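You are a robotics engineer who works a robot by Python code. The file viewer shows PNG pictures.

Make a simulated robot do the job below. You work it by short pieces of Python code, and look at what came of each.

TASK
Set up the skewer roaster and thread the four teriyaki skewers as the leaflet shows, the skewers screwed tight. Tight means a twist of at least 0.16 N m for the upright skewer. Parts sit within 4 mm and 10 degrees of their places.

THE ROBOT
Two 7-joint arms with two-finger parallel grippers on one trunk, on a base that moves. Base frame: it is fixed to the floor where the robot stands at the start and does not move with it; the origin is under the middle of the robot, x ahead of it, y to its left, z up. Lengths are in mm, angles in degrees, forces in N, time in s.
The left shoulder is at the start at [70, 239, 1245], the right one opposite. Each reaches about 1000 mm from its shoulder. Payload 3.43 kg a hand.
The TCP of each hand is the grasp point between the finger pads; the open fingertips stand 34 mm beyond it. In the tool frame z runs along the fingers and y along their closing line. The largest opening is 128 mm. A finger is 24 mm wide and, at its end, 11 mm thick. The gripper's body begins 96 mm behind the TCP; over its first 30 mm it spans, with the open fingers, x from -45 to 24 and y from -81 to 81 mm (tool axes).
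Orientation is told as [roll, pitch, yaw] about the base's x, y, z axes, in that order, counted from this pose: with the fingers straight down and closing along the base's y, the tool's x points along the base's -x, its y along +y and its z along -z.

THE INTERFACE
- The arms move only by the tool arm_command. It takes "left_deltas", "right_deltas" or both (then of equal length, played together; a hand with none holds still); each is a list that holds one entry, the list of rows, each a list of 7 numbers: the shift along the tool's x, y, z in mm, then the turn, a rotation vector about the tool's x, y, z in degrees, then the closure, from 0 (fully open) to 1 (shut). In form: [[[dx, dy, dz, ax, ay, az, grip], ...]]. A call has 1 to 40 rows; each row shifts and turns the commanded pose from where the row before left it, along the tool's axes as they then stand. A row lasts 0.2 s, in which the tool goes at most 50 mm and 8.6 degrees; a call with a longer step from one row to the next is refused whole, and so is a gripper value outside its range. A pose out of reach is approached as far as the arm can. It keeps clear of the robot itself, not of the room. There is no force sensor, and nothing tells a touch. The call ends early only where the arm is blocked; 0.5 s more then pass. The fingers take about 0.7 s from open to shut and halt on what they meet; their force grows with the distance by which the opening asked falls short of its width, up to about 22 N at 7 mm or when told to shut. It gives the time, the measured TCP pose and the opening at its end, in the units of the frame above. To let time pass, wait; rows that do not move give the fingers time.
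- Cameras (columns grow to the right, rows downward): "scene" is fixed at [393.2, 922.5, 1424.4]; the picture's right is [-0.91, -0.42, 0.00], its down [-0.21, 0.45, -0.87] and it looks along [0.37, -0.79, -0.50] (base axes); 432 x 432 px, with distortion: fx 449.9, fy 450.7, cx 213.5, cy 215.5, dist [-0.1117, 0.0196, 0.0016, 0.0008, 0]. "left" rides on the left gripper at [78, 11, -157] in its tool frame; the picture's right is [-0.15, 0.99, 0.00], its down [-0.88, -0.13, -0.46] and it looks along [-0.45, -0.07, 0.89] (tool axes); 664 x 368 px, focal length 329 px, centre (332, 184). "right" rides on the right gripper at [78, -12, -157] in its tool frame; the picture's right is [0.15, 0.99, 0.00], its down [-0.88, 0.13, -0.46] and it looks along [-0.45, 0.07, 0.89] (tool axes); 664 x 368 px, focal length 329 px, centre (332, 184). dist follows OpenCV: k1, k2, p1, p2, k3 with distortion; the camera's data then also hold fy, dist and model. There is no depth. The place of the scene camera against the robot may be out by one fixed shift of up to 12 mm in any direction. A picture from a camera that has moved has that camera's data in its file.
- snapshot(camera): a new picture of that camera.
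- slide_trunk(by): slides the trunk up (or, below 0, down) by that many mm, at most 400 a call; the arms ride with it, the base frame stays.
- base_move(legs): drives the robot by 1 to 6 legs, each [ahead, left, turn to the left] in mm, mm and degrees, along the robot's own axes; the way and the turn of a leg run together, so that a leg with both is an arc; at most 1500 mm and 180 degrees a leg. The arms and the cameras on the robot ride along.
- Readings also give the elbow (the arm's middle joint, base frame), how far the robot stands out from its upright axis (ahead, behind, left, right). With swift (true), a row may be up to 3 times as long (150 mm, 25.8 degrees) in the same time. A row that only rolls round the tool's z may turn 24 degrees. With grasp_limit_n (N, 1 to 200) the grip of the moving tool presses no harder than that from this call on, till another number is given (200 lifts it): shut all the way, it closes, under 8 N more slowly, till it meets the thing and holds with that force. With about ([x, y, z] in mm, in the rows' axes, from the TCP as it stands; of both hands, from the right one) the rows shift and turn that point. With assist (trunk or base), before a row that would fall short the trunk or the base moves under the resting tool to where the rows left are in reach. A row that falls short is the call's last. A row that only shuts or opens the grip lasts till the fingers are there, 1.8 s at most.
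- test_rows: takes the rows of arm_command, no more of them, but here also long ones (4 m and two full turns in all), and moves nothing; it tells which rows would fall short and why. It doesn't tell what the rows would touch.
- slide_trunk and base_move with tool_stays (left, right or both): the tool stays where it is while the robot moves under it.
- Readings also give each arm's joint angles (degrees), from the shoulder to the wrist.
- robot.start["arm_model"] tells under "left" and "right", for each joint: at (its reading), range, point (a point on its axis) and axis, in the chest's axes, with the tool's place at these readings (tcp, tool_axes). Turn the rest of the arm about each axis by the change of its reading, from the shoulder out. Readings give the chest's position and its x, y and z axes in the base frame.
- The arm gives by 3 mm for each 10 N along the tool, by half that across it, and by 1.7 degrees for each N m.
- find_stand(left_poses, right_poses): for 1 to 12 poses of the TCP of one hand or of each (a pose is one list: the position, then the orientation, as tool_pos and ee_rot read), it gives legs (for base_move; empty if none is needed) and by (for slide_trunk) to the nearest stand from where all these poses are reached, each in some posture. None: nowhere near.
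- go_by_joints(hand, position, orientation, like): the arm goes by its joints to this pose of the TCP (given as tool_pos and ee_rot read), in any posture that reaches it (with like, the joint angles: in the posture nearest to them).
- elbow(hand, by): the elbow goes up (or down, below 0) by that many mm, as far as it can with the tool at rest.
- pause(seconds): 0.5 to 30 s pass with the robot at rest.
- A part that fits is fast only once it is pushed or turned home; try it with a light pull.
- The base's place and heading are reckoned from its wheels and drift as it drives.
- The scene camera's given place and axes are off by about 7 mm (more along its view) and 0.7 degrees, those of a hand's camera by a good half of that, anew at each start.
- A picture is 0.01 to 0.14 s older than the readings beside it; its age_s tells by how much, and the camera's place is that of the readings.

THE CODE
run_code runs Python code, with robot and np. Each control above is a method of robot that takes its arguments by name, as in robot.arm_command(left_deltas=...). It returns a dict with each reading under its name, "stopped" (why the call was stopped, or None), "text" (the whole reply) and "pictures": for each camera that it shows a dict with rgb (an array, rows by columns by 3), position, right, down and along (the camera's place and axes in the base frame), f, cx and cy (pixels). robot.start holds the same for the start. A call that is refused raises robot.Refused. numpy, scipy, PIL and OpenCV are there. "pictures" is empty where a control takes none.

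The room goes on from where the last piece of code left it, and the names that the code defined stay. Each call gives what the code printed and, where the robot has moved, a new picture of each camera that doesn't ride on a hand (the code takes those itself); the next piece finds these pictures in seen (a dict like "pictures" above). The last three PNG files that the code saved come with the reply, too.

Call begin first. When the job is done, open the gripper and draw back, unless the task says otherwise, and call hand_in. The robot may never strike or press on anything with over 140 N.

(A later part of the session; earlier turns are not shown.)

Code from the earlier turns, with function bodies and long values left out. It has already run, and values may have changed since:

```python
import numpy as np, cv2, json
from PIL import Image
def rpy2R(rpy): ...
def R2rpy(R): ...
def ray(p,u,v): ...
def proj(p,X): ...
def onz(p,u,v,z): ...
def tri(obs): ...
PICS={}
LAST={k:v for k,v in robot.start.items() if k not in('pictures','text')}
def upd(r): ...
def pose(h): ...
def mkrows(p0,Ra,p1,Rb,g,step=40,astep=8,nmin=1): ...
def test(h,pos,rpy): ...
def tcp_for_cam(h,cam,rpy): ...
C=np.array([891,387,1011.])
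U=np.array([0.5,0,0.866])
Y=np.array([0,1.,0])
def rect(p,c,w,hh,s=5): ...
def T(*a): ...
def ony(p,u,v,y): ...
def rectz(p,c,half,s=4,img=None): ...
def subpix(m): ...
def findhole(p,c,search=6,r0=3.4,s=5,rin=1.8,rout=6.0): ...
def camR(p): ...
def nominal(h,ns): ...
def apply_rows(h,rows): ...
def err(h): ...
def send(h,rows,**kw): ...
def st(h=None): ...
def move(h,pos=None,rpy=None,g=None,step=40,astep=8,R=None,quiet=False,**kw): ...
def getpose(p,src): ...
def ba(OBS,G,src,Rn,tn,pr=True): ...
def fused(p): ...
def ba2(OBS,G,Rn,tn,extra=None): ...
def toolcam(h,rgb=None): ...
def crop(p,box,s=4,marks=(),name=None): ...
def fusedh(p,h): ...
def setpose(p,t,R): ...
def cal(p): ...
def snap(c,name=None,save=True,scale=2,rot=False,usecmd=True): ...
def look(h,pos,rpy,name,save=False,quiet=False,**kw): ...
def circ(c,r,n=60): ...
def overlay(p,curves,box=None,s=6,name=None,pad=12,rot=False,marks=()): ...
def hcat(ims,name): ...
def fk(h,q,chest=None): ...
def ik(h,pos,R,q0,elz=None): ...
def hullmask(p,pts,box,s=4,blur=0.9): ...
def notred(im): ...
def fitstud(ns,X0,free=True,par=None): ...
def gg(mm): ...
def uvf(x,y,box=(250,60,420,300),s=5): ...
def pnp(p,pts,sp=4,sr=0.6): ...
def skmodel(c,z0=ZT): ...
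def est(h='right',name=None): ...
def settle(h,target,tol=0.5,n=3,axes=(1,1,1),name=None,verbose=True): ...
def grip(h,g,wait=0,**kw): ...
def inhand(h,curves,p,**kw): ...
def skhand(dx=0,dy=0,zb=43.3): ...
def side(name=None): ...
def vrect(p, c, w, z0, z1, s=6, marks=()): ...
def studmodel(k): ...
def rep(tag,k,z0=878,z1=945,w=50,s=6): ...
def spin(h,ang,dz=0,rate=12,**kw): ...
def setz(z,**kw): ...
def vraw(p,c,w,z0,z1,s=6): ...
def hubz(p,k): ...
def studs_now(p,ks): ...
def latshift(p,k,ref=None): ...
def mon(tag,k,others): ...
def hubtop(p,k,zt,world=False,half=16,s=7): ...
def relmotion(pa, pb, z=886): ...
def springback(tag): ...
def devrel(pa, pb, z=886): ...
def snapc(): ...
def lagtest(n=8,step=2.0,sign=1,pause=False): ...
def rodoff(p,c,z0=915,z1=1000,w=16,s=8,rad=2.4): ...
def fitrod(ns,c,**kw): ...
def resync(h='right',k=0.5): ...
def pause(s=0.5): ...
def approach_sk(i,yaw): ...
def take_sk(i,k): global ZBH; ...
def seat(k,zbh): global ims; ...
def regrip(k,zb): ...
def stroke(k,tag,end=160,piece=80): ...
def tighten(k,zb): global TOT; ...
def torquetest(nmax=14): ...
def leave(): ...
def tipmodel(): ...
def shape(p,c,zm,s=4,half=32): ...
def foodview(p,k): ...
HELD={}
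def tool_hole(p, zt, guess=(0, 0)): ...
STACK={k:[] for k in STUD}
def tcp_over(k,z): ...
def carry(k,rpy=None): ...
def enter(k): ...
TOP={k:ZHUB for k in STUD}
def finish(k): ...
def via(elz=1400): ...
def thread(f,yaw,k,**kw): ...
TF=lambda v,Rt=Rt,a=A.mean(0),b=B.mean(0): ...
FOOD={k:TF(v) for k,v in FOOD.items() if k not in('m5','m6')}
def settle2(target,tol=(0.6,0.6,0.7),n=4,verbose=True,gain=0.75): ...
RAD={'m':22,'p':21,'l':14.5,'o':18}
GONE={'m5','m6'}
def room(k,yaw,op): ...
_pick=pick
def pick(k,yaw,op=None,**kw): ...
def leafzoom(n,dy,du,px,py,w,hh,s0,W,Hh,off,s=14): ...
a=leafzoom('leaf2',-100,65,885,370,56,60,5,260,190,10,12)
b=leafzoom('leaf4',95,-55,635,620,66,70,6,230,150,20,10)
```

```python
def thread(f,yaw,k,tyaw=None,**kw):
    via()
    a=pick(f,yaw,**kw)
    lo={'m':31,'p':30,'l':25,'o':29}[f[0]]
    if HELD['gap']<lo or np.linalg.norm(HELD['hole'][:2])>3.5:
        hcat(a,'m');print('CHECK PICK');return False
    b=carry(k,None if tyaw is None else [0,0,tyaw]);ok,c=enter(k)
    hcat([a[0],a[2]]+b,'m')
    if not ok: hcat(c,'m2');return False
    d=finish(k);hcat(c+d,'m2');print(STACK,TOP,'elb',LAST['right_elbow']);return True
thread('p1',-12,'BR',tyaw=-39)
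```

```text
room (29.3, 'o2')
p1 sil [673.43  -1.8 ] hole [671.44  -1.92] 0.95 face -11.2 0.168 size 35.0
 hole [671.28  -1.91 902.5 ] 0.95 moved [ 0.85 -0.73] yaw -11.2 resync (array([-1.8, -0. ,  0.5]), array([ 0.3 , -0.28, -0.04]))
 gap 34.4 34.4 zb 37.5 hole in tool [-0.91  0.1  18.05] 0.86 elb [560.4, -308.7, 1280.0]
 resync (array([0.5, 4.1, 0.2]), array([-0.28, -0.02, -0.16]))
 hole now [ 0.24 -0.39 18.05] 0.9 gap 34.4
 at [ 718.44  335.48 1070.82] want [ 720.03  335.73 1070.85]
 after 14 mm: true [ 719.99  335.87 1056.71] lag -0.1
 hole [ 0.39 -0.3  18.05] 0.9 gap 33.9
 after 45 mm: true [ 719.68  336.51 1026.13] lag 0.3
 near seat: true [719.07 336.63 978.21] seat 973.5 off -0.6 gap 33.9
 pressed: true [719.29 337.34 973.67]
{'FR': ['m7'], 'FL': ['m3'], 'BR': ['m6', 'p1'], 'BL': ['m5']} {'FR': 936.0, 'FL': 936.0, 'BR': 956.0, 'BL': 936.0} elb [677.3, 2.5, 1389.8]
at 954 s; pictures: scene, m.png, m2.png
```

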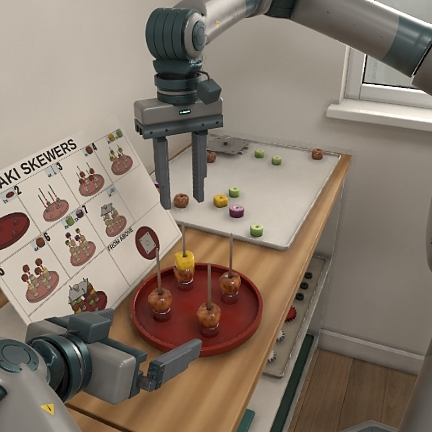

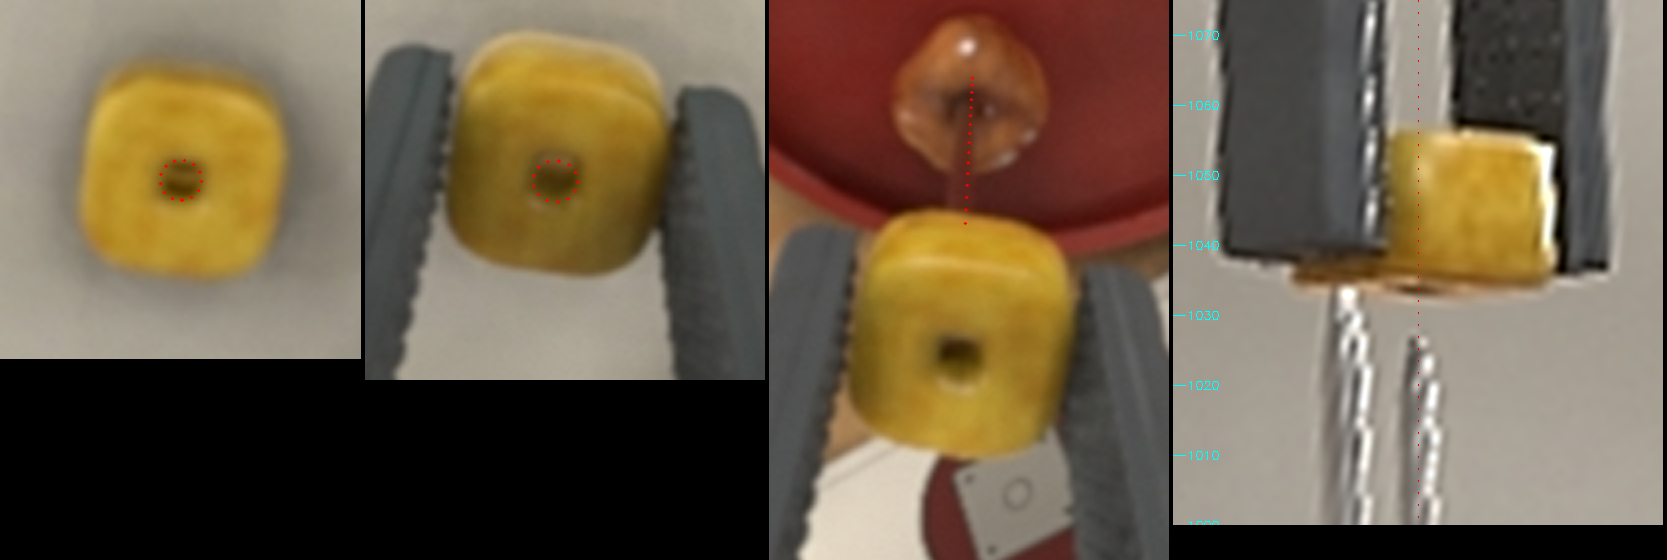

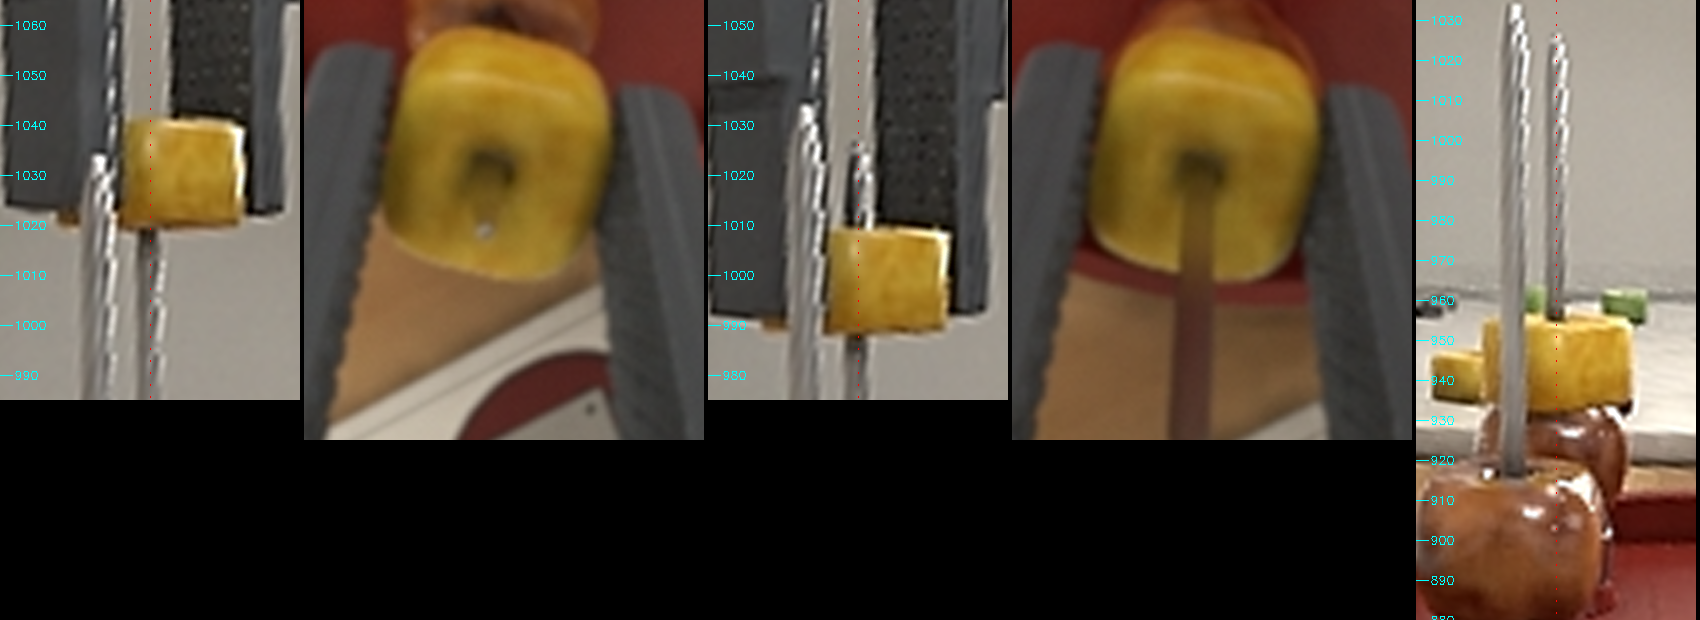

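```python
thread('l1',-90,'FR')
```

```text
room (29.7, 'p2')
 hole [782.31 -52.43 902.5 ] 0.97 moved [ 0.03 -0.06] yaw -90 resync (array([ 1.7, -2. ,  3.5]), array([-0.36, -0.13,  0.23]))
 gap 26.9 26.4 zb 37.8 hole in tool [-1.19 -1.09 18.27] 0.85 elb [576.4, -292.9, 1313.2]
 resync (array([ 2.9, -0.4,  2.9]), array([ 0.07, -0.09,  0.19]))
 hole now [ 0.04  0.09 18.27] 0.92 gap 26.4
 at [ 629.56  333.02 1071.33] want [ 629.51  333.58 1071.07]
 after 14 mm: true [ 629.88  333.59 1055.54] lag -1.8
 hole [ 0.03  0.1  18.27] 0.92 gap 26.4
 after 45 mm: true [ 630.75  333.27 1025.57] lag -0.8
 near seat: true [629.73 334.8  976.8 ] seat 973.8 off -2.6 gap 26.4
 pressed: true [629.46 334.56 973.57]
{'FR': ['m7', 'l1'], 'FL': ['m3'], 'BR': ['m6', 'p1'], 'BL': ['m5']} {'FR': 956.0, 'FL': 936.0, 'BR': 956.0, 'BL': 936.0} elb [667.6, 2.4, 1412.2]
at 988 s; pictures: scene, m.png, m2.png
```

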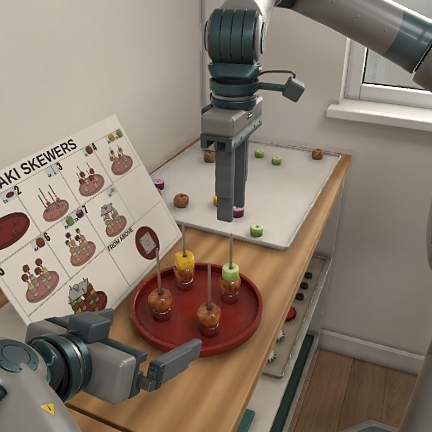

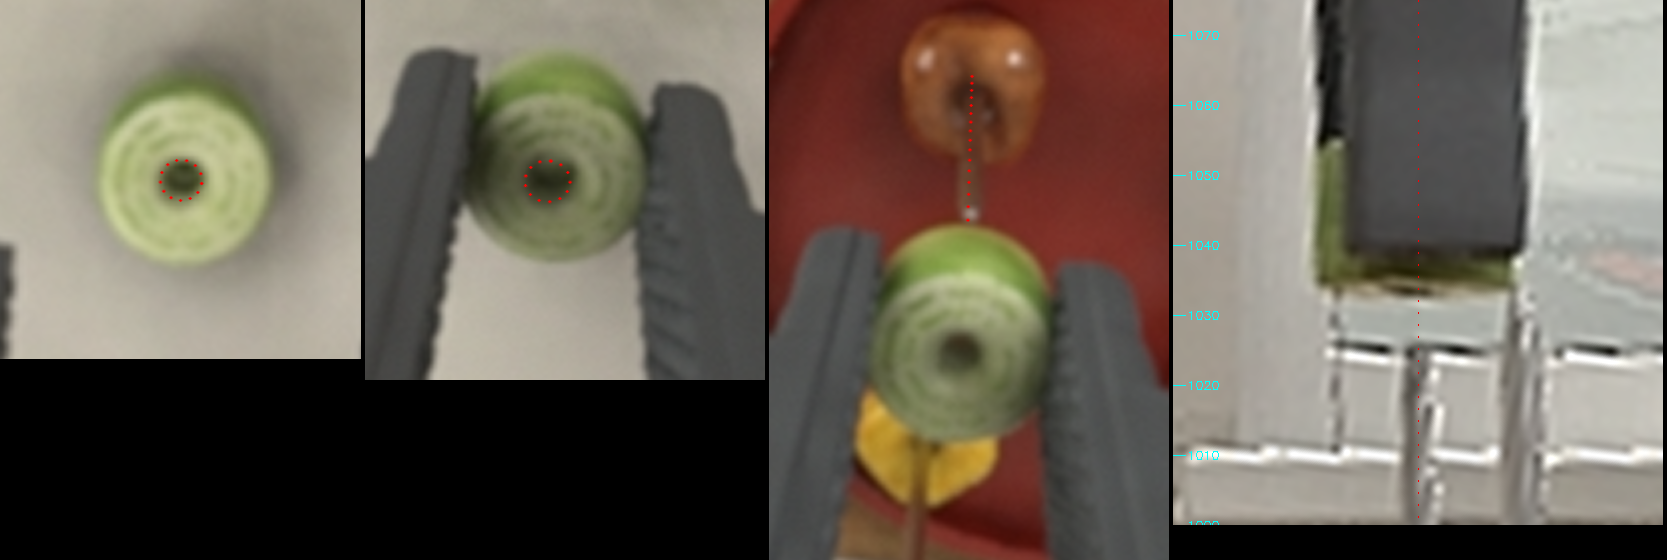

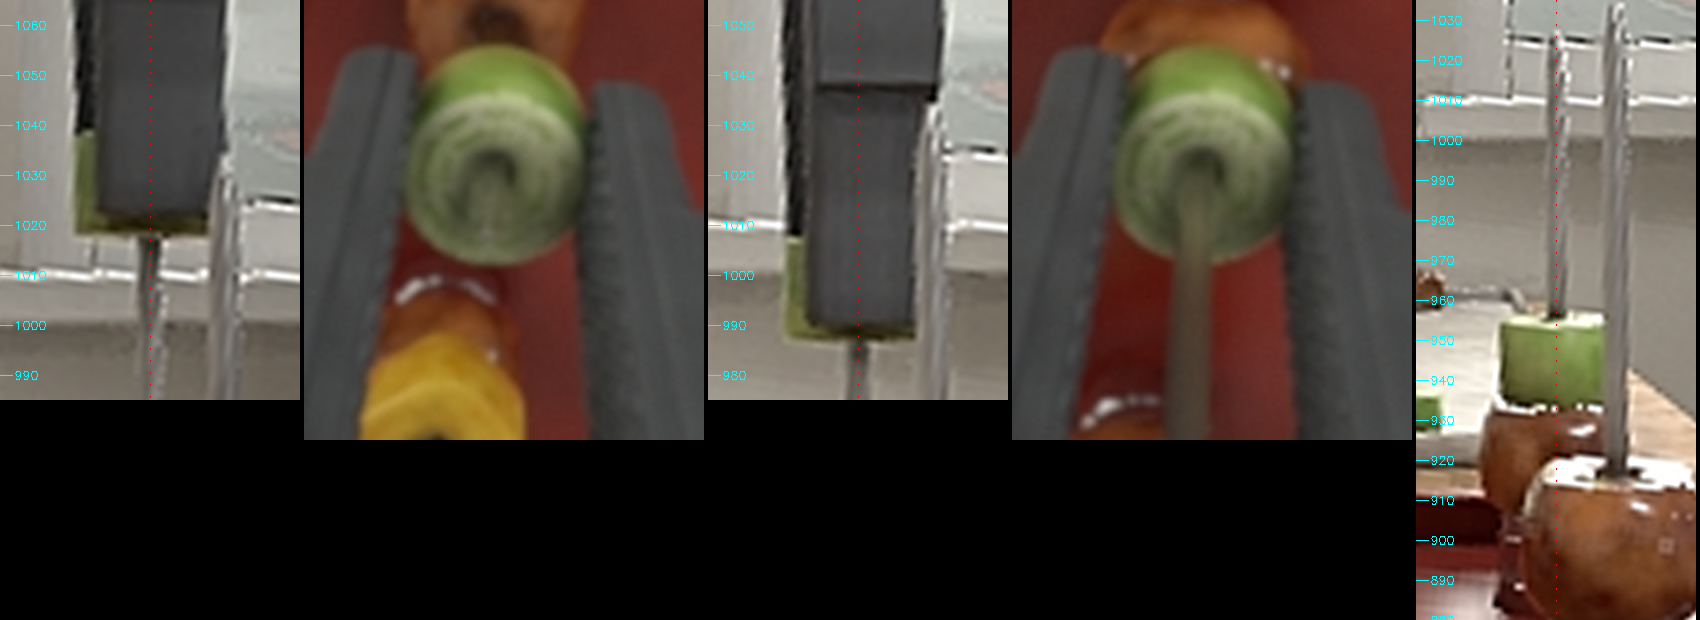

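```python
thread('p2',-36,'FL')
```

```text
room (36.0, 'o2')
p2 sil [795.15   8.45] hole [793.06   8.85] 0.94 face -36.1 0.165 size 34.9
 hole [792.92   8.92 902.5 ] 0.94 moved [-0.4  -0.23] yaw -36.1 resync (array([-3.4, -1.5, -1.2]), array([-0.08,  0.14,  0.15]))
 gap 34.2 34.2 zb 38.5 hole in tool [-0.25 -0.05 18.98] 0.73 elb [610.5, -254.0, 1297.1]
 resync (array([2.4, 1.9, 3.2]), array([-0.19,  0.12, -0.13]))
 hole now [ 0.39 -0.05 18.98] 0.94 gap 33.8
 at [ 628.47  422.56 1070.05] want [ 627.67  423.15 1071.78]
 after 14 mm: true [ 628.85  421.54 1056.63] lag 0.6
 hole [ 0.35 -0.03 18.98] 0.94 gap 33.8
 after 45 mm: true [ 628.12  423.34 1025.6 ] lag 0.6
 near seat: true [627.27 422.05 978.82] seat 974.5 off -0.8 gap 33.8
 pressed: true [627.47 422.76 973.96]
{'FR': ['m7', 'l1'], 'FL': ['m3', 'p2'], 'BR': ['m6', 'p1'], 'BL': ['m5']} {'FR': 956.0, 'FL': 956.0, 'BR': 956.0, 'BL': 936.0} elb [662.8, 89.6, 1401.8]
at 1020 s; pictures: scene, m.png, m2.png
```

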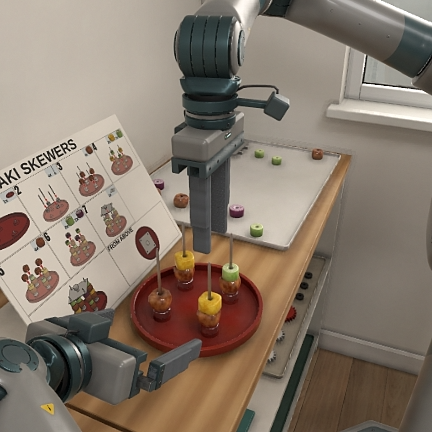

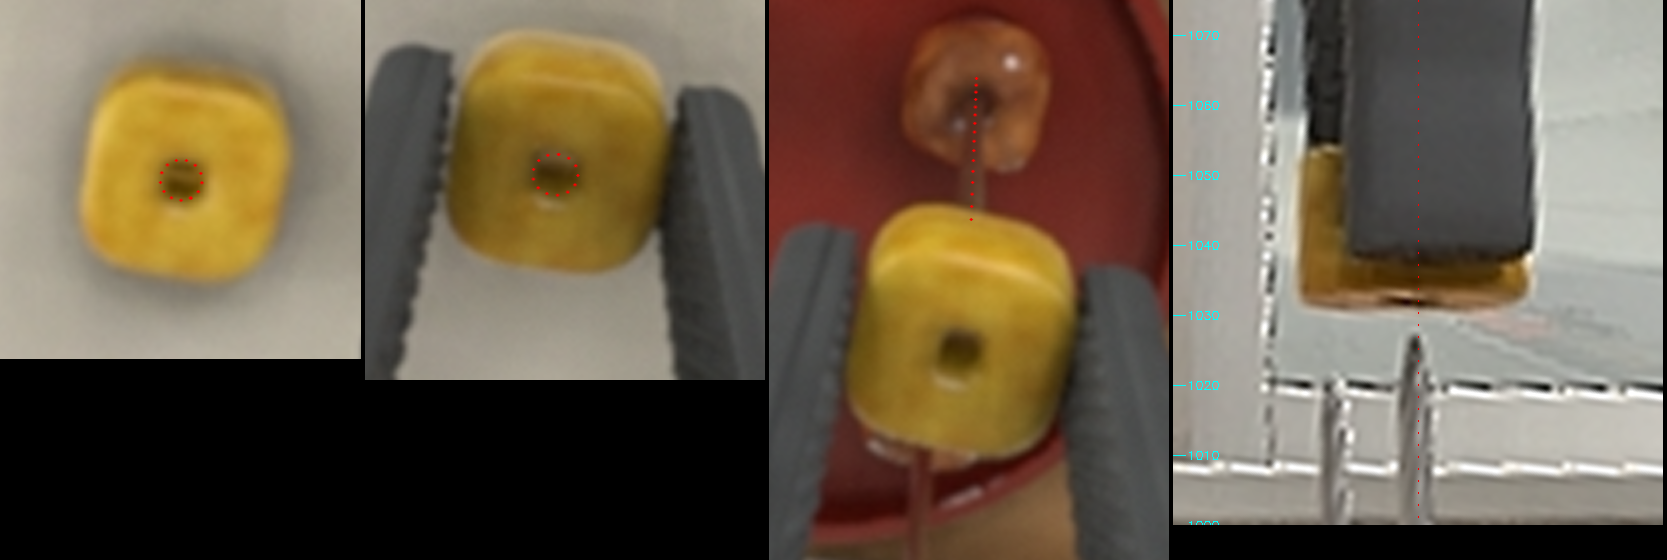

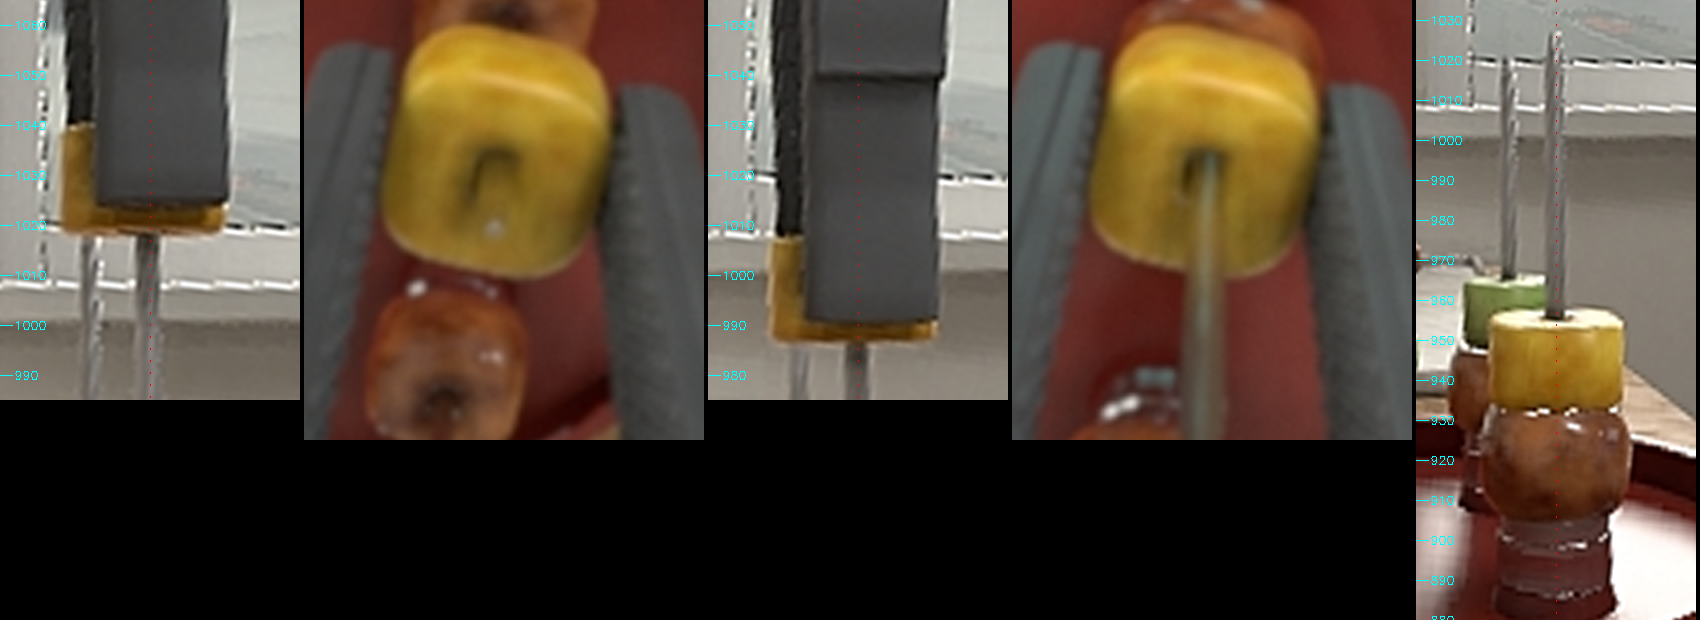

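```python
thread('l3',-50,'BL')
```

```text
room (39.4, 'l4')
 hole [ 748.72 -302.95  902.5 ] 0.98 moved [-0.21  0.04] yaw -50 resync (array([-0.8, -0.6, -0.8]), array([ 0.2 , -0.06, -0.08]))
 gap 26.8 26.8 zb 38.0 hole in tool [-0.51 -0.3  18.51] 0.84 elb [434.0, -395.0, 1269.2]
 resync (array([0.4, 0.2, 1.9]), array([-0.12, -0.08, -0.11]))
 hole now [-0.74  0.14 18.51] 0.95 gap 26.6
 at [ 716.66  425.5  1070.49] want [ 717.07  425.66 1071.31]
 after 14 mm: true [ 718.27  424.68 1057.24] lag 0.8
 hole [-0.8   0.18 18.51] 0.94 gap 26.6
 after 45 mm: true [ 717.18  425.75 1025.06] lag -0.4
 near seat: true [717.13 425.45 976.93] seat 974.0 off -2.2 gap 26.6
 pressed: true [716.62 425.44 973.05]
{'FR': ['m7', 'l1'], 'FL': ['m3', 'p2'], 'BR': ['m6', 'p1'], 'BL': ['m5', 'l3']} {'FR': 956.0, 'FL': 956.0, 'BR': 956.0, 'BL': 956.0} elb [674.5, 89.2, 1367.7]
at 1058 s; pictures: scene, m.png, m2.png
```

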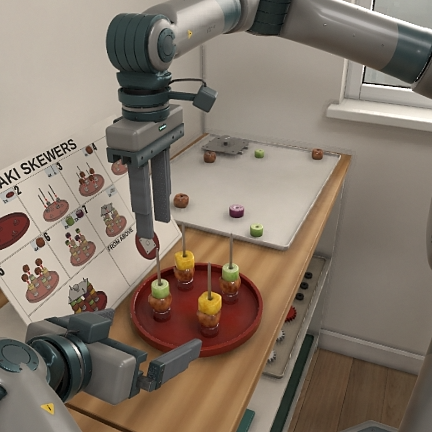

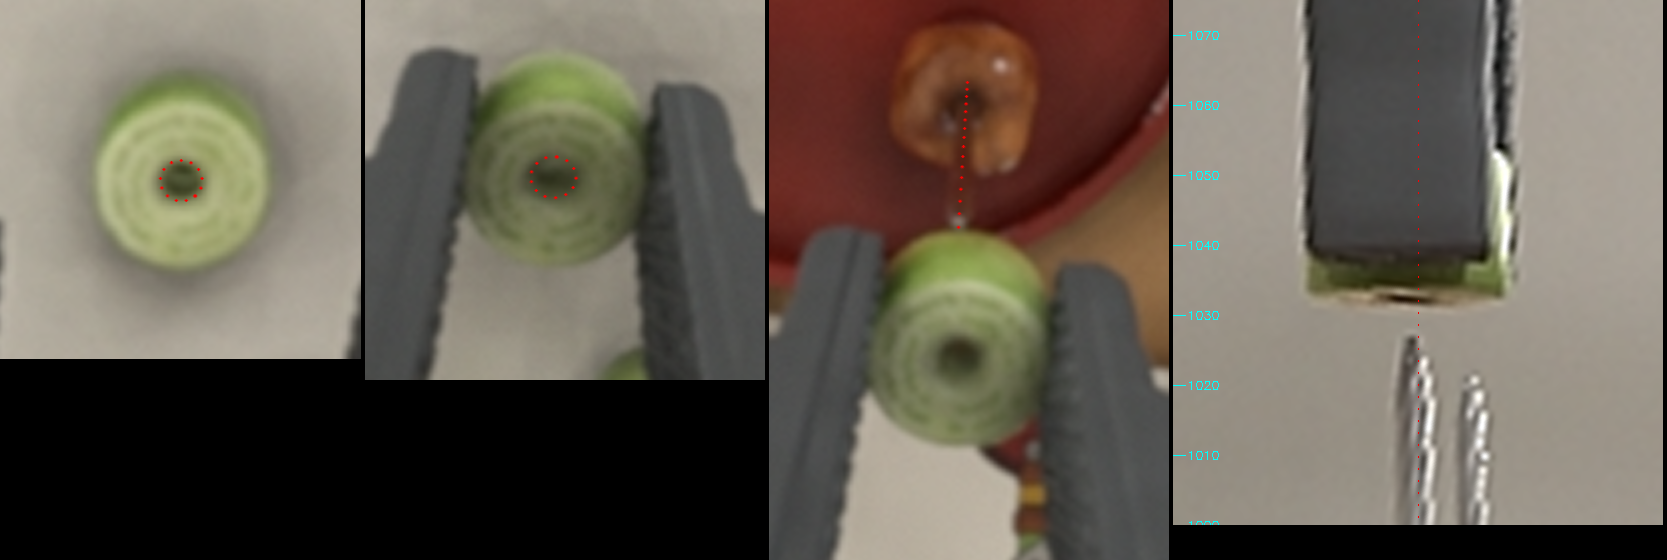

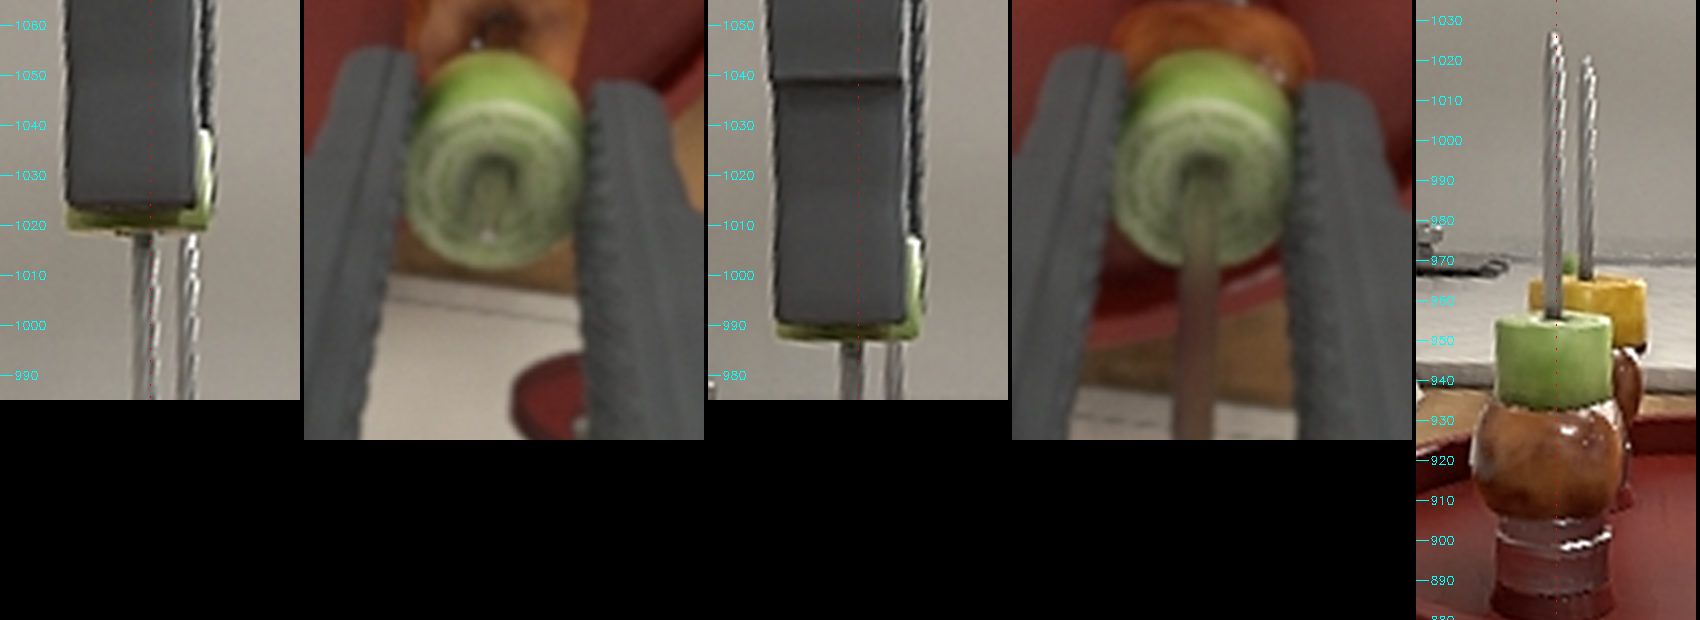

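```python
thread('m1',15,'BR',refit=False)
```

```text
room (33.5, 'rim')
m1 sil [883.58  53.74] hole [881.43  53.19] 0.75 face 3.5 0.119 size 34.0
 hole [881.28  53.18 910.  ] 0.75 moved [ 0.51 -4.55] yaw 3.5 resync (array([ 0.8, -1.1,  0.9]), array([ 0.03, -0.03,  0.21]))
Traceback (most recent call last):
  File "code87", line 1, in <module>
    thread('m1',15,'BR',refit=False)
    ~~~~~~^^^^^^^^^^^^^^^^^^^^^^^^^^
  File "code83", line 4, in thread
    a=pick(f,yaw,**kw)
  File "code80", line 17, in pick
    out=_pick(k,yaw,op=op,**kw);GONE.add(k);return out
  File "code73", line 20, in pick
    if np.linalg.norm(X[:2]-FOOD[k])>4: raise RuntimeError('hole off')
                                        ^^^^^^^^^^^^^^^^^^^^^^^^^^^^^^
RuntimeError: hole off
at 1065 s; pictures: scene
```

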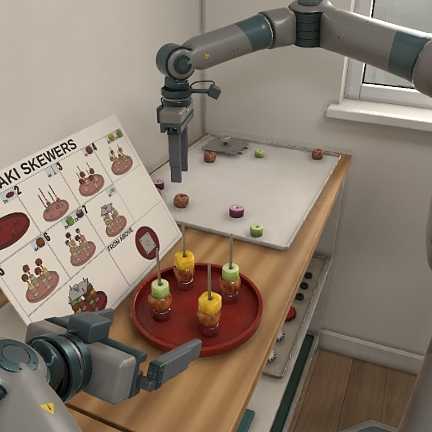

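```python
p=PICS['pk0']
overlay(p,[circ([881.28,53.18,910],3.4,14),circ([960.3,56.6,910],3.4,14),circ([985.7,-4.9,903],3.4,14)],box=(180,60,480,290),s=4,name='m');
```

```text
at 1065 s; pictures: m.png
```

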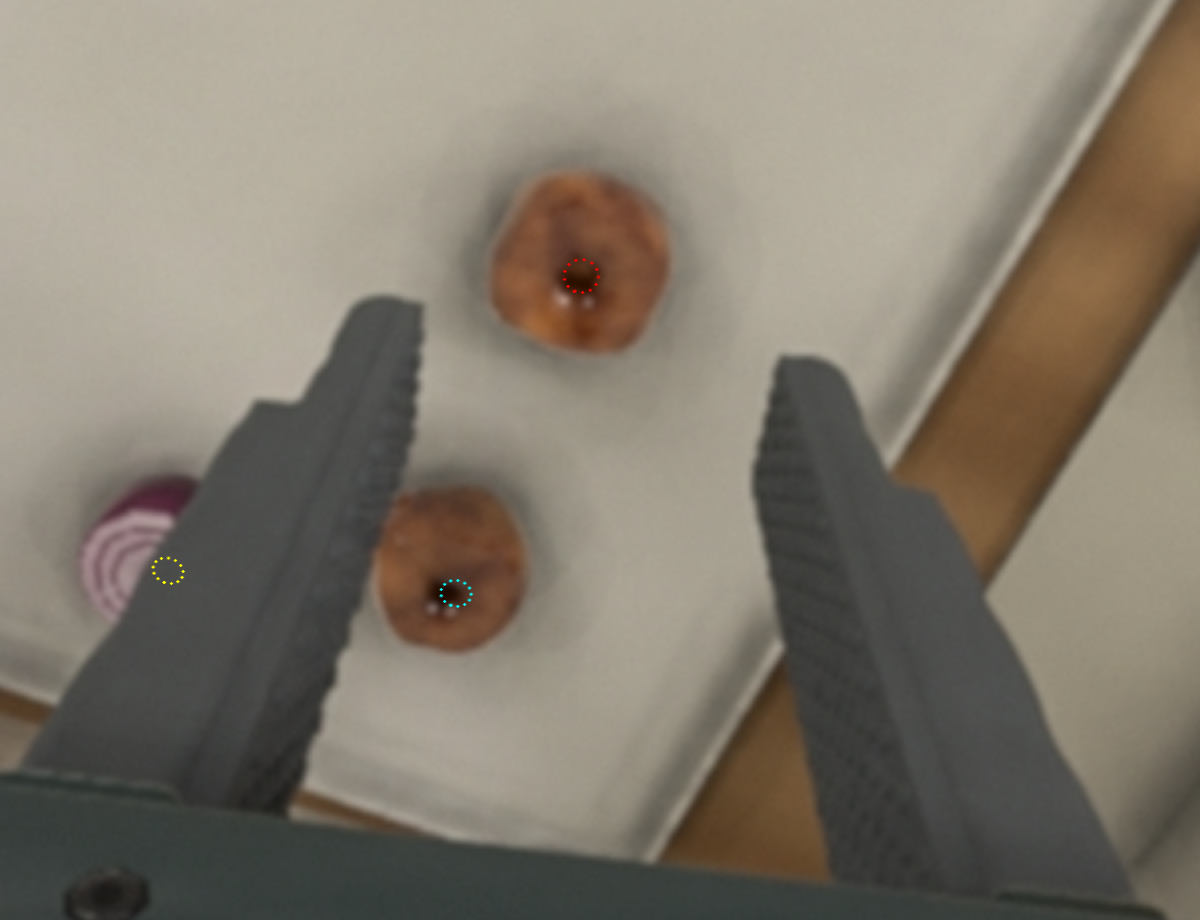

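```python
FOOD['m1']=np.array([881.3,53.3]);FOOD['m2']=np.array([960.3,54.5])
def thread(f,yaw,k,tyaw=None,go_via=True,**kw):
    if go_via: via()
    a=pick(f,yaw,**kw)
    lo={'m':31,'p':30,'l':25,'o':29}[f[0]]
    if HELD['gap']<lo or np.linalg.norm(HELD['hole'][:2])>3.5:
        hcat(a,'m');print('CHECK PICK');return False
    b=carry(k,None if tyaw is None else [0,0,tyaw]);ok,c=enter(k)
    hcat([a[0],a[2]]+b,'m')
    if not ok: hcat(c,'m2');return False
    d=finish(k);hcat(c+d,'m2');print(STACK,TOP,'elb',LAST['right_elbow']);return True
thread('m1',3.5,'BR',go_via=False)
```

```text
room (39.0, 'rim')
m1 sil [883.15  54.92] hole [881.27  54.47] 0.74 face 4.1 0.125 size 34.0
 hole [881.11  54.42 910.  ] 0.74 moved [-0.19  1.12] yaw 4.1 resync (array([0.3, 0.3, 3.2]), array([ 0.06, -0.03,  0.09]))
 gap 37.1 37.1 zb 36.7 hole in tool [0.29 0.2  9.68] 0.68 elb [657.2, -181.9, 1278.1]
 resync (array([-1.8,  0.2, -0.8]), array([ 0.09, -0.27,  0.1 ]))
 hole now [0.34 0.06 9.68] 0.71 gap 37.1
 at [ 720.48  334.57 1070.01] want [ 720.52  335.28 1069.98]
 after 14 mm: true [ 720.67  334.86 1056.18] lag 0.2
 hole [ 0.26 -0.05  9.68] 0.68 gap 37.1
 after 45 mm: true [ 719.7   334.2  1025.32] lag 0.3
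 near seat: true [719.83 334.51 996.46] seat 992.7 off 0.1 gap 37.1
 pressed: true [720.47 334.69 991.79]
{'FR': ['m7', 'l1'], 'FL': ['m3', 'p2'], 'BR': ['m6', 'p1', 'm1'], 'BL': ['m5', 'l3']} {'FR': 956.0, 'FL': 956.0, 'BR': 983.5, 'BL': 956.0} elb [672.4, -0.9, 1396.3]
at 1095 s; pictures: scene, m.png, m2.png
```

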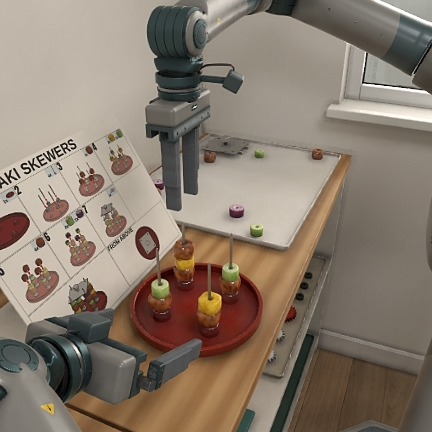

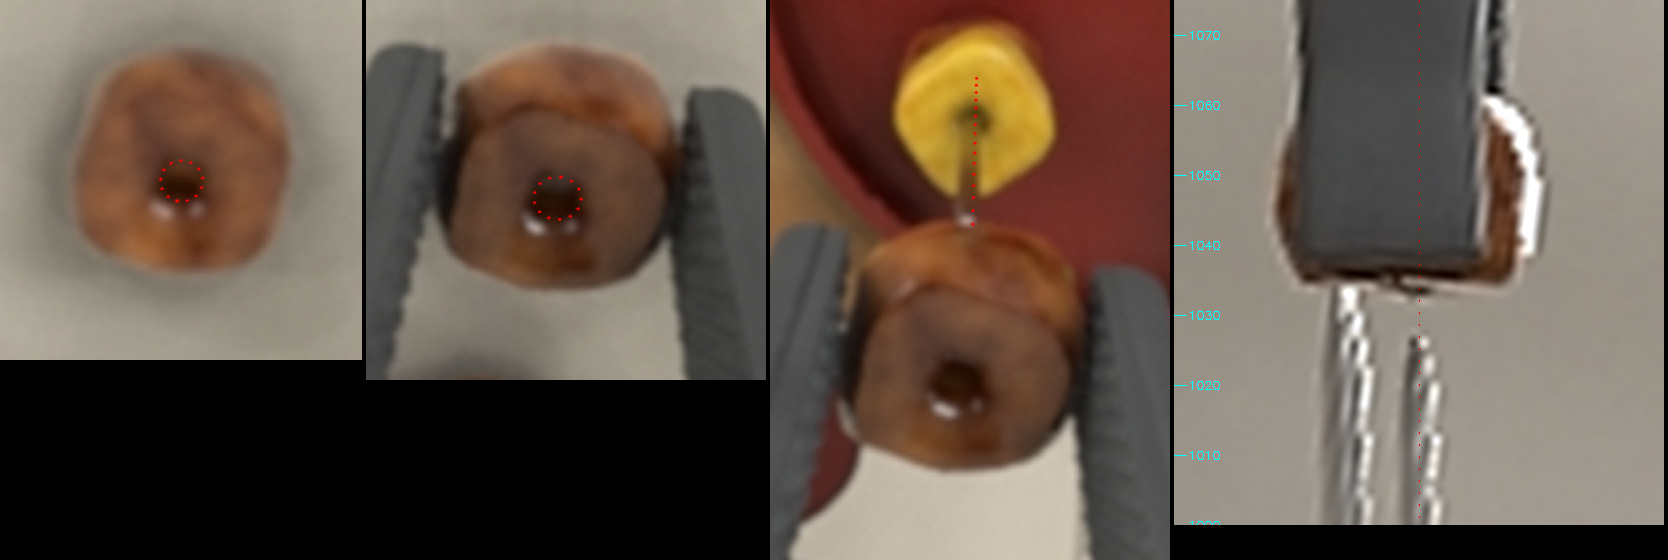

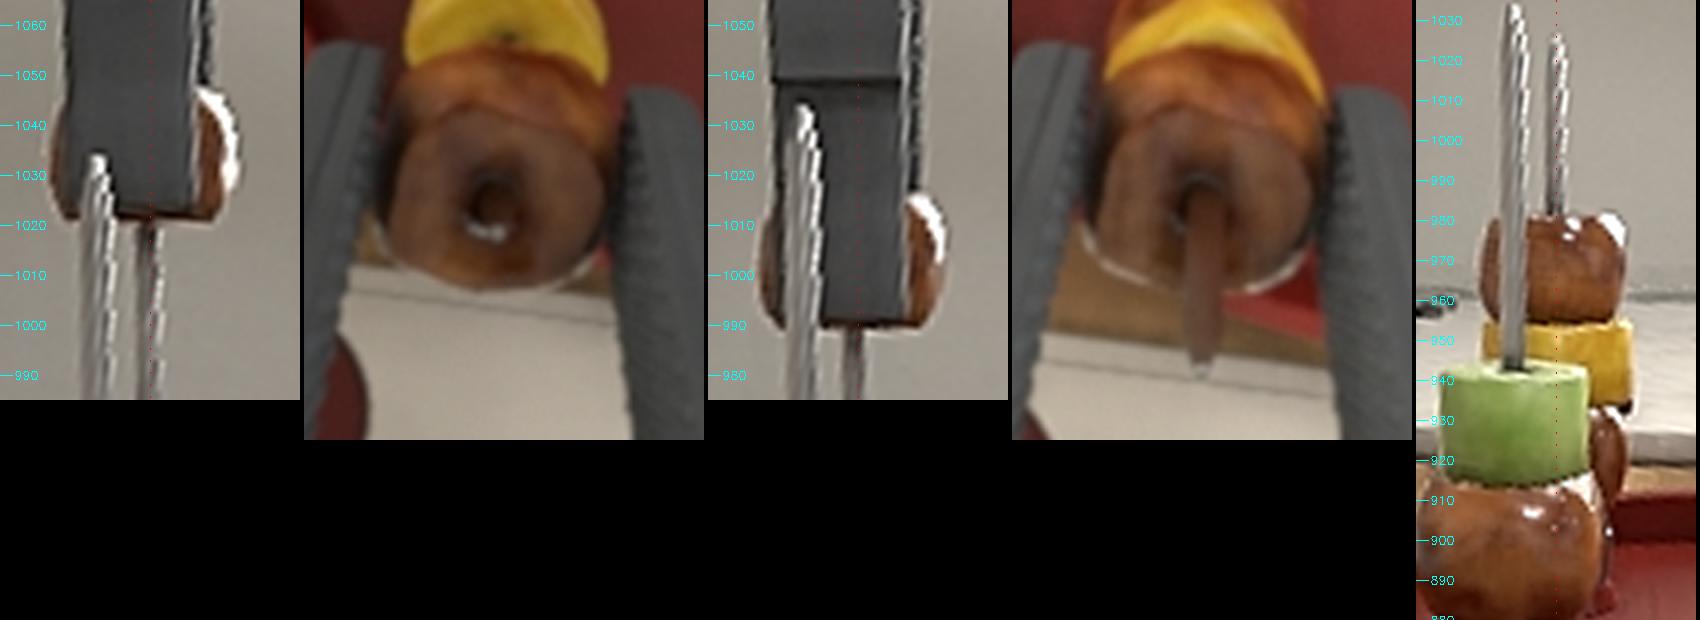

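```python
TOP['BR']=982.5
thread('m2',8,'FR',op=50)
```

```text
room (7.8, 'o1')
m2 sil [961.72  55.57] hole [959.97  54.98] 0.8 face 25.0 0.086 size 33.7
 hole [959.81  54.93 910.  ] 0.8 moved [-0.49  0.43] yaw 25.0 resync (array([ 0.6, -1.7, -3.3]), array([-0.16,  0.35, -0.18]))
 gap 37.2 37.2 zb 38.6 hole in tool [-1.58  0.14 11.64] 0.7 elb [679.9, -130.8, 1256.0]
 resync (array([-0.2,  1.4, -0.1]), array([-0.4 , -0.19, -0.17]))
 hole now [-0.79 -0.1  11.64] 0.68 gap 37.2
 at [ 628.57  332.49 1070.48] want [ 628.92  333.05 1071.94]
 after 14 mm: true [ 629.67  332.38 1058.25] lag 1.8
 hole [-0.95 -0.11 11.64] 0.69 gap 37.2
 after 45 mm: true [ 628.12  333.83 1027.22] lag 1.7
 near seat: true [628.5  333.82 998.52] seat 994.6 off -0.5 gap 37.2
 pressed: true [628.19 334.24 994.03]
{'FR': ['m7', 'l1', 'm2'], 'FL': ['m3', 'p2'], 'BR': ['m6', 'p1', 'm1'], 'BL': ['m5', 'l3']} {'FR': 983.5, 'FL': 956.0, 'BR': 982.5, 'BL': 956.0} elb [659.4, 6.7, 1430.0]
at 1127 s; pictures: scene, m.png, m2.png
```

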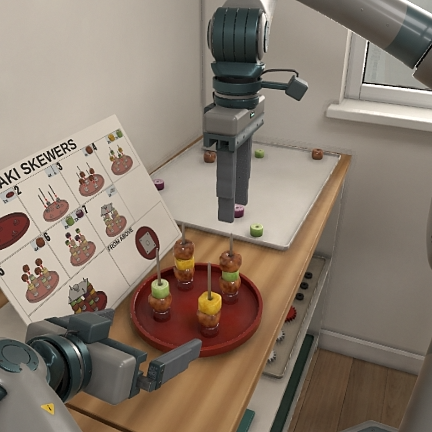

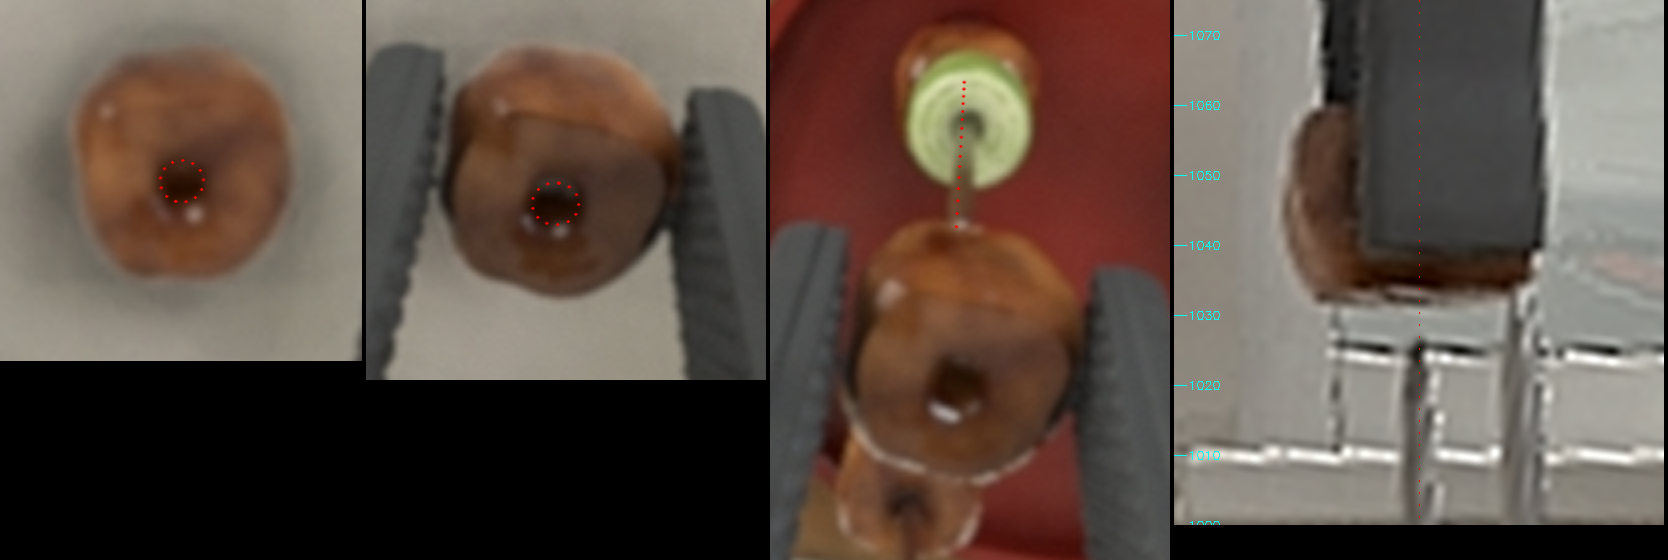

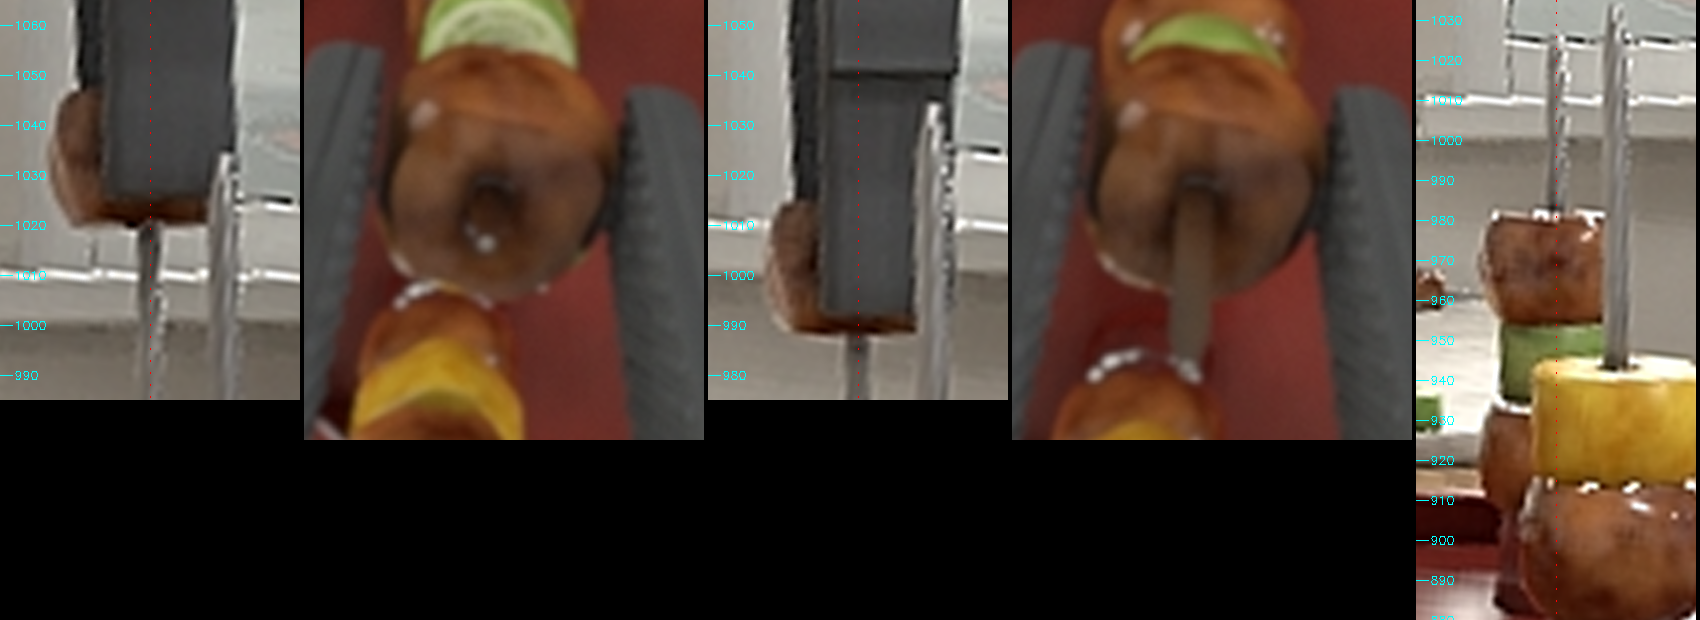

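```python
TOP['FR']=982.5
FOOD['m4']=np.array([940.2,-234.0])
thread('m4',-82,'BL')
```

```text
room (40.7, 'plate')
m4 sil [ 940.46 -235.73] hole [ 939.14 -234.08] 0.79 face 5.8 0.124 size 33.5
 hole [ 939.1  -233.95  910.  ] 0.79 moved [-1.1   0.05] yaw -84.2 resync (array([-1.6, -1. , -1.8]), array([ 0.1 , -0.07, -0.11]))
 gap 37.0 37.0 zb 38.8 hole in tool [-0.36 -0.91 11.76] 0.69 elb [609.5, -257.7, 1278.5]
 resync (array([-2.9,  0.6, -1. ]), array([ 0.23, -0.01, -0.03]))
 hole now [ 0.36 -0.06 11.76] 0.71 gap 37.0
 at [ 717.68  426.58 1072.09] want [ 717.69  426.09 1072.06]
 after 14 mm: true [ 718.78  425.91 1058.15] lag 0.1
 hole [ 0.35  0.06 11.76] 0.69 gap 37.0
 after 45 mm: true [ 716.22  425.57 1026.71] lag -0.4
 near seat: true [716.63 425.21 998.02] seat 994.8 off -1.7 gap 37.0
 pressed: true [718.09 425.66 994.71]
{'FR': ['m7', 'l1', 'm2'], 'FL': ['m3', 'p2'], 'BR': ['m6', 'p1', 'm1'], 'BL': ['m5', 'l3', 'm4']} {'FR': 982.5, 'FL': 956.0, 'BR': 982.5, 'BL': 983.5} elb [670.9, 88.2, 1373.7]
at 1165 s; pictures: scene, m.png, m2.png
```

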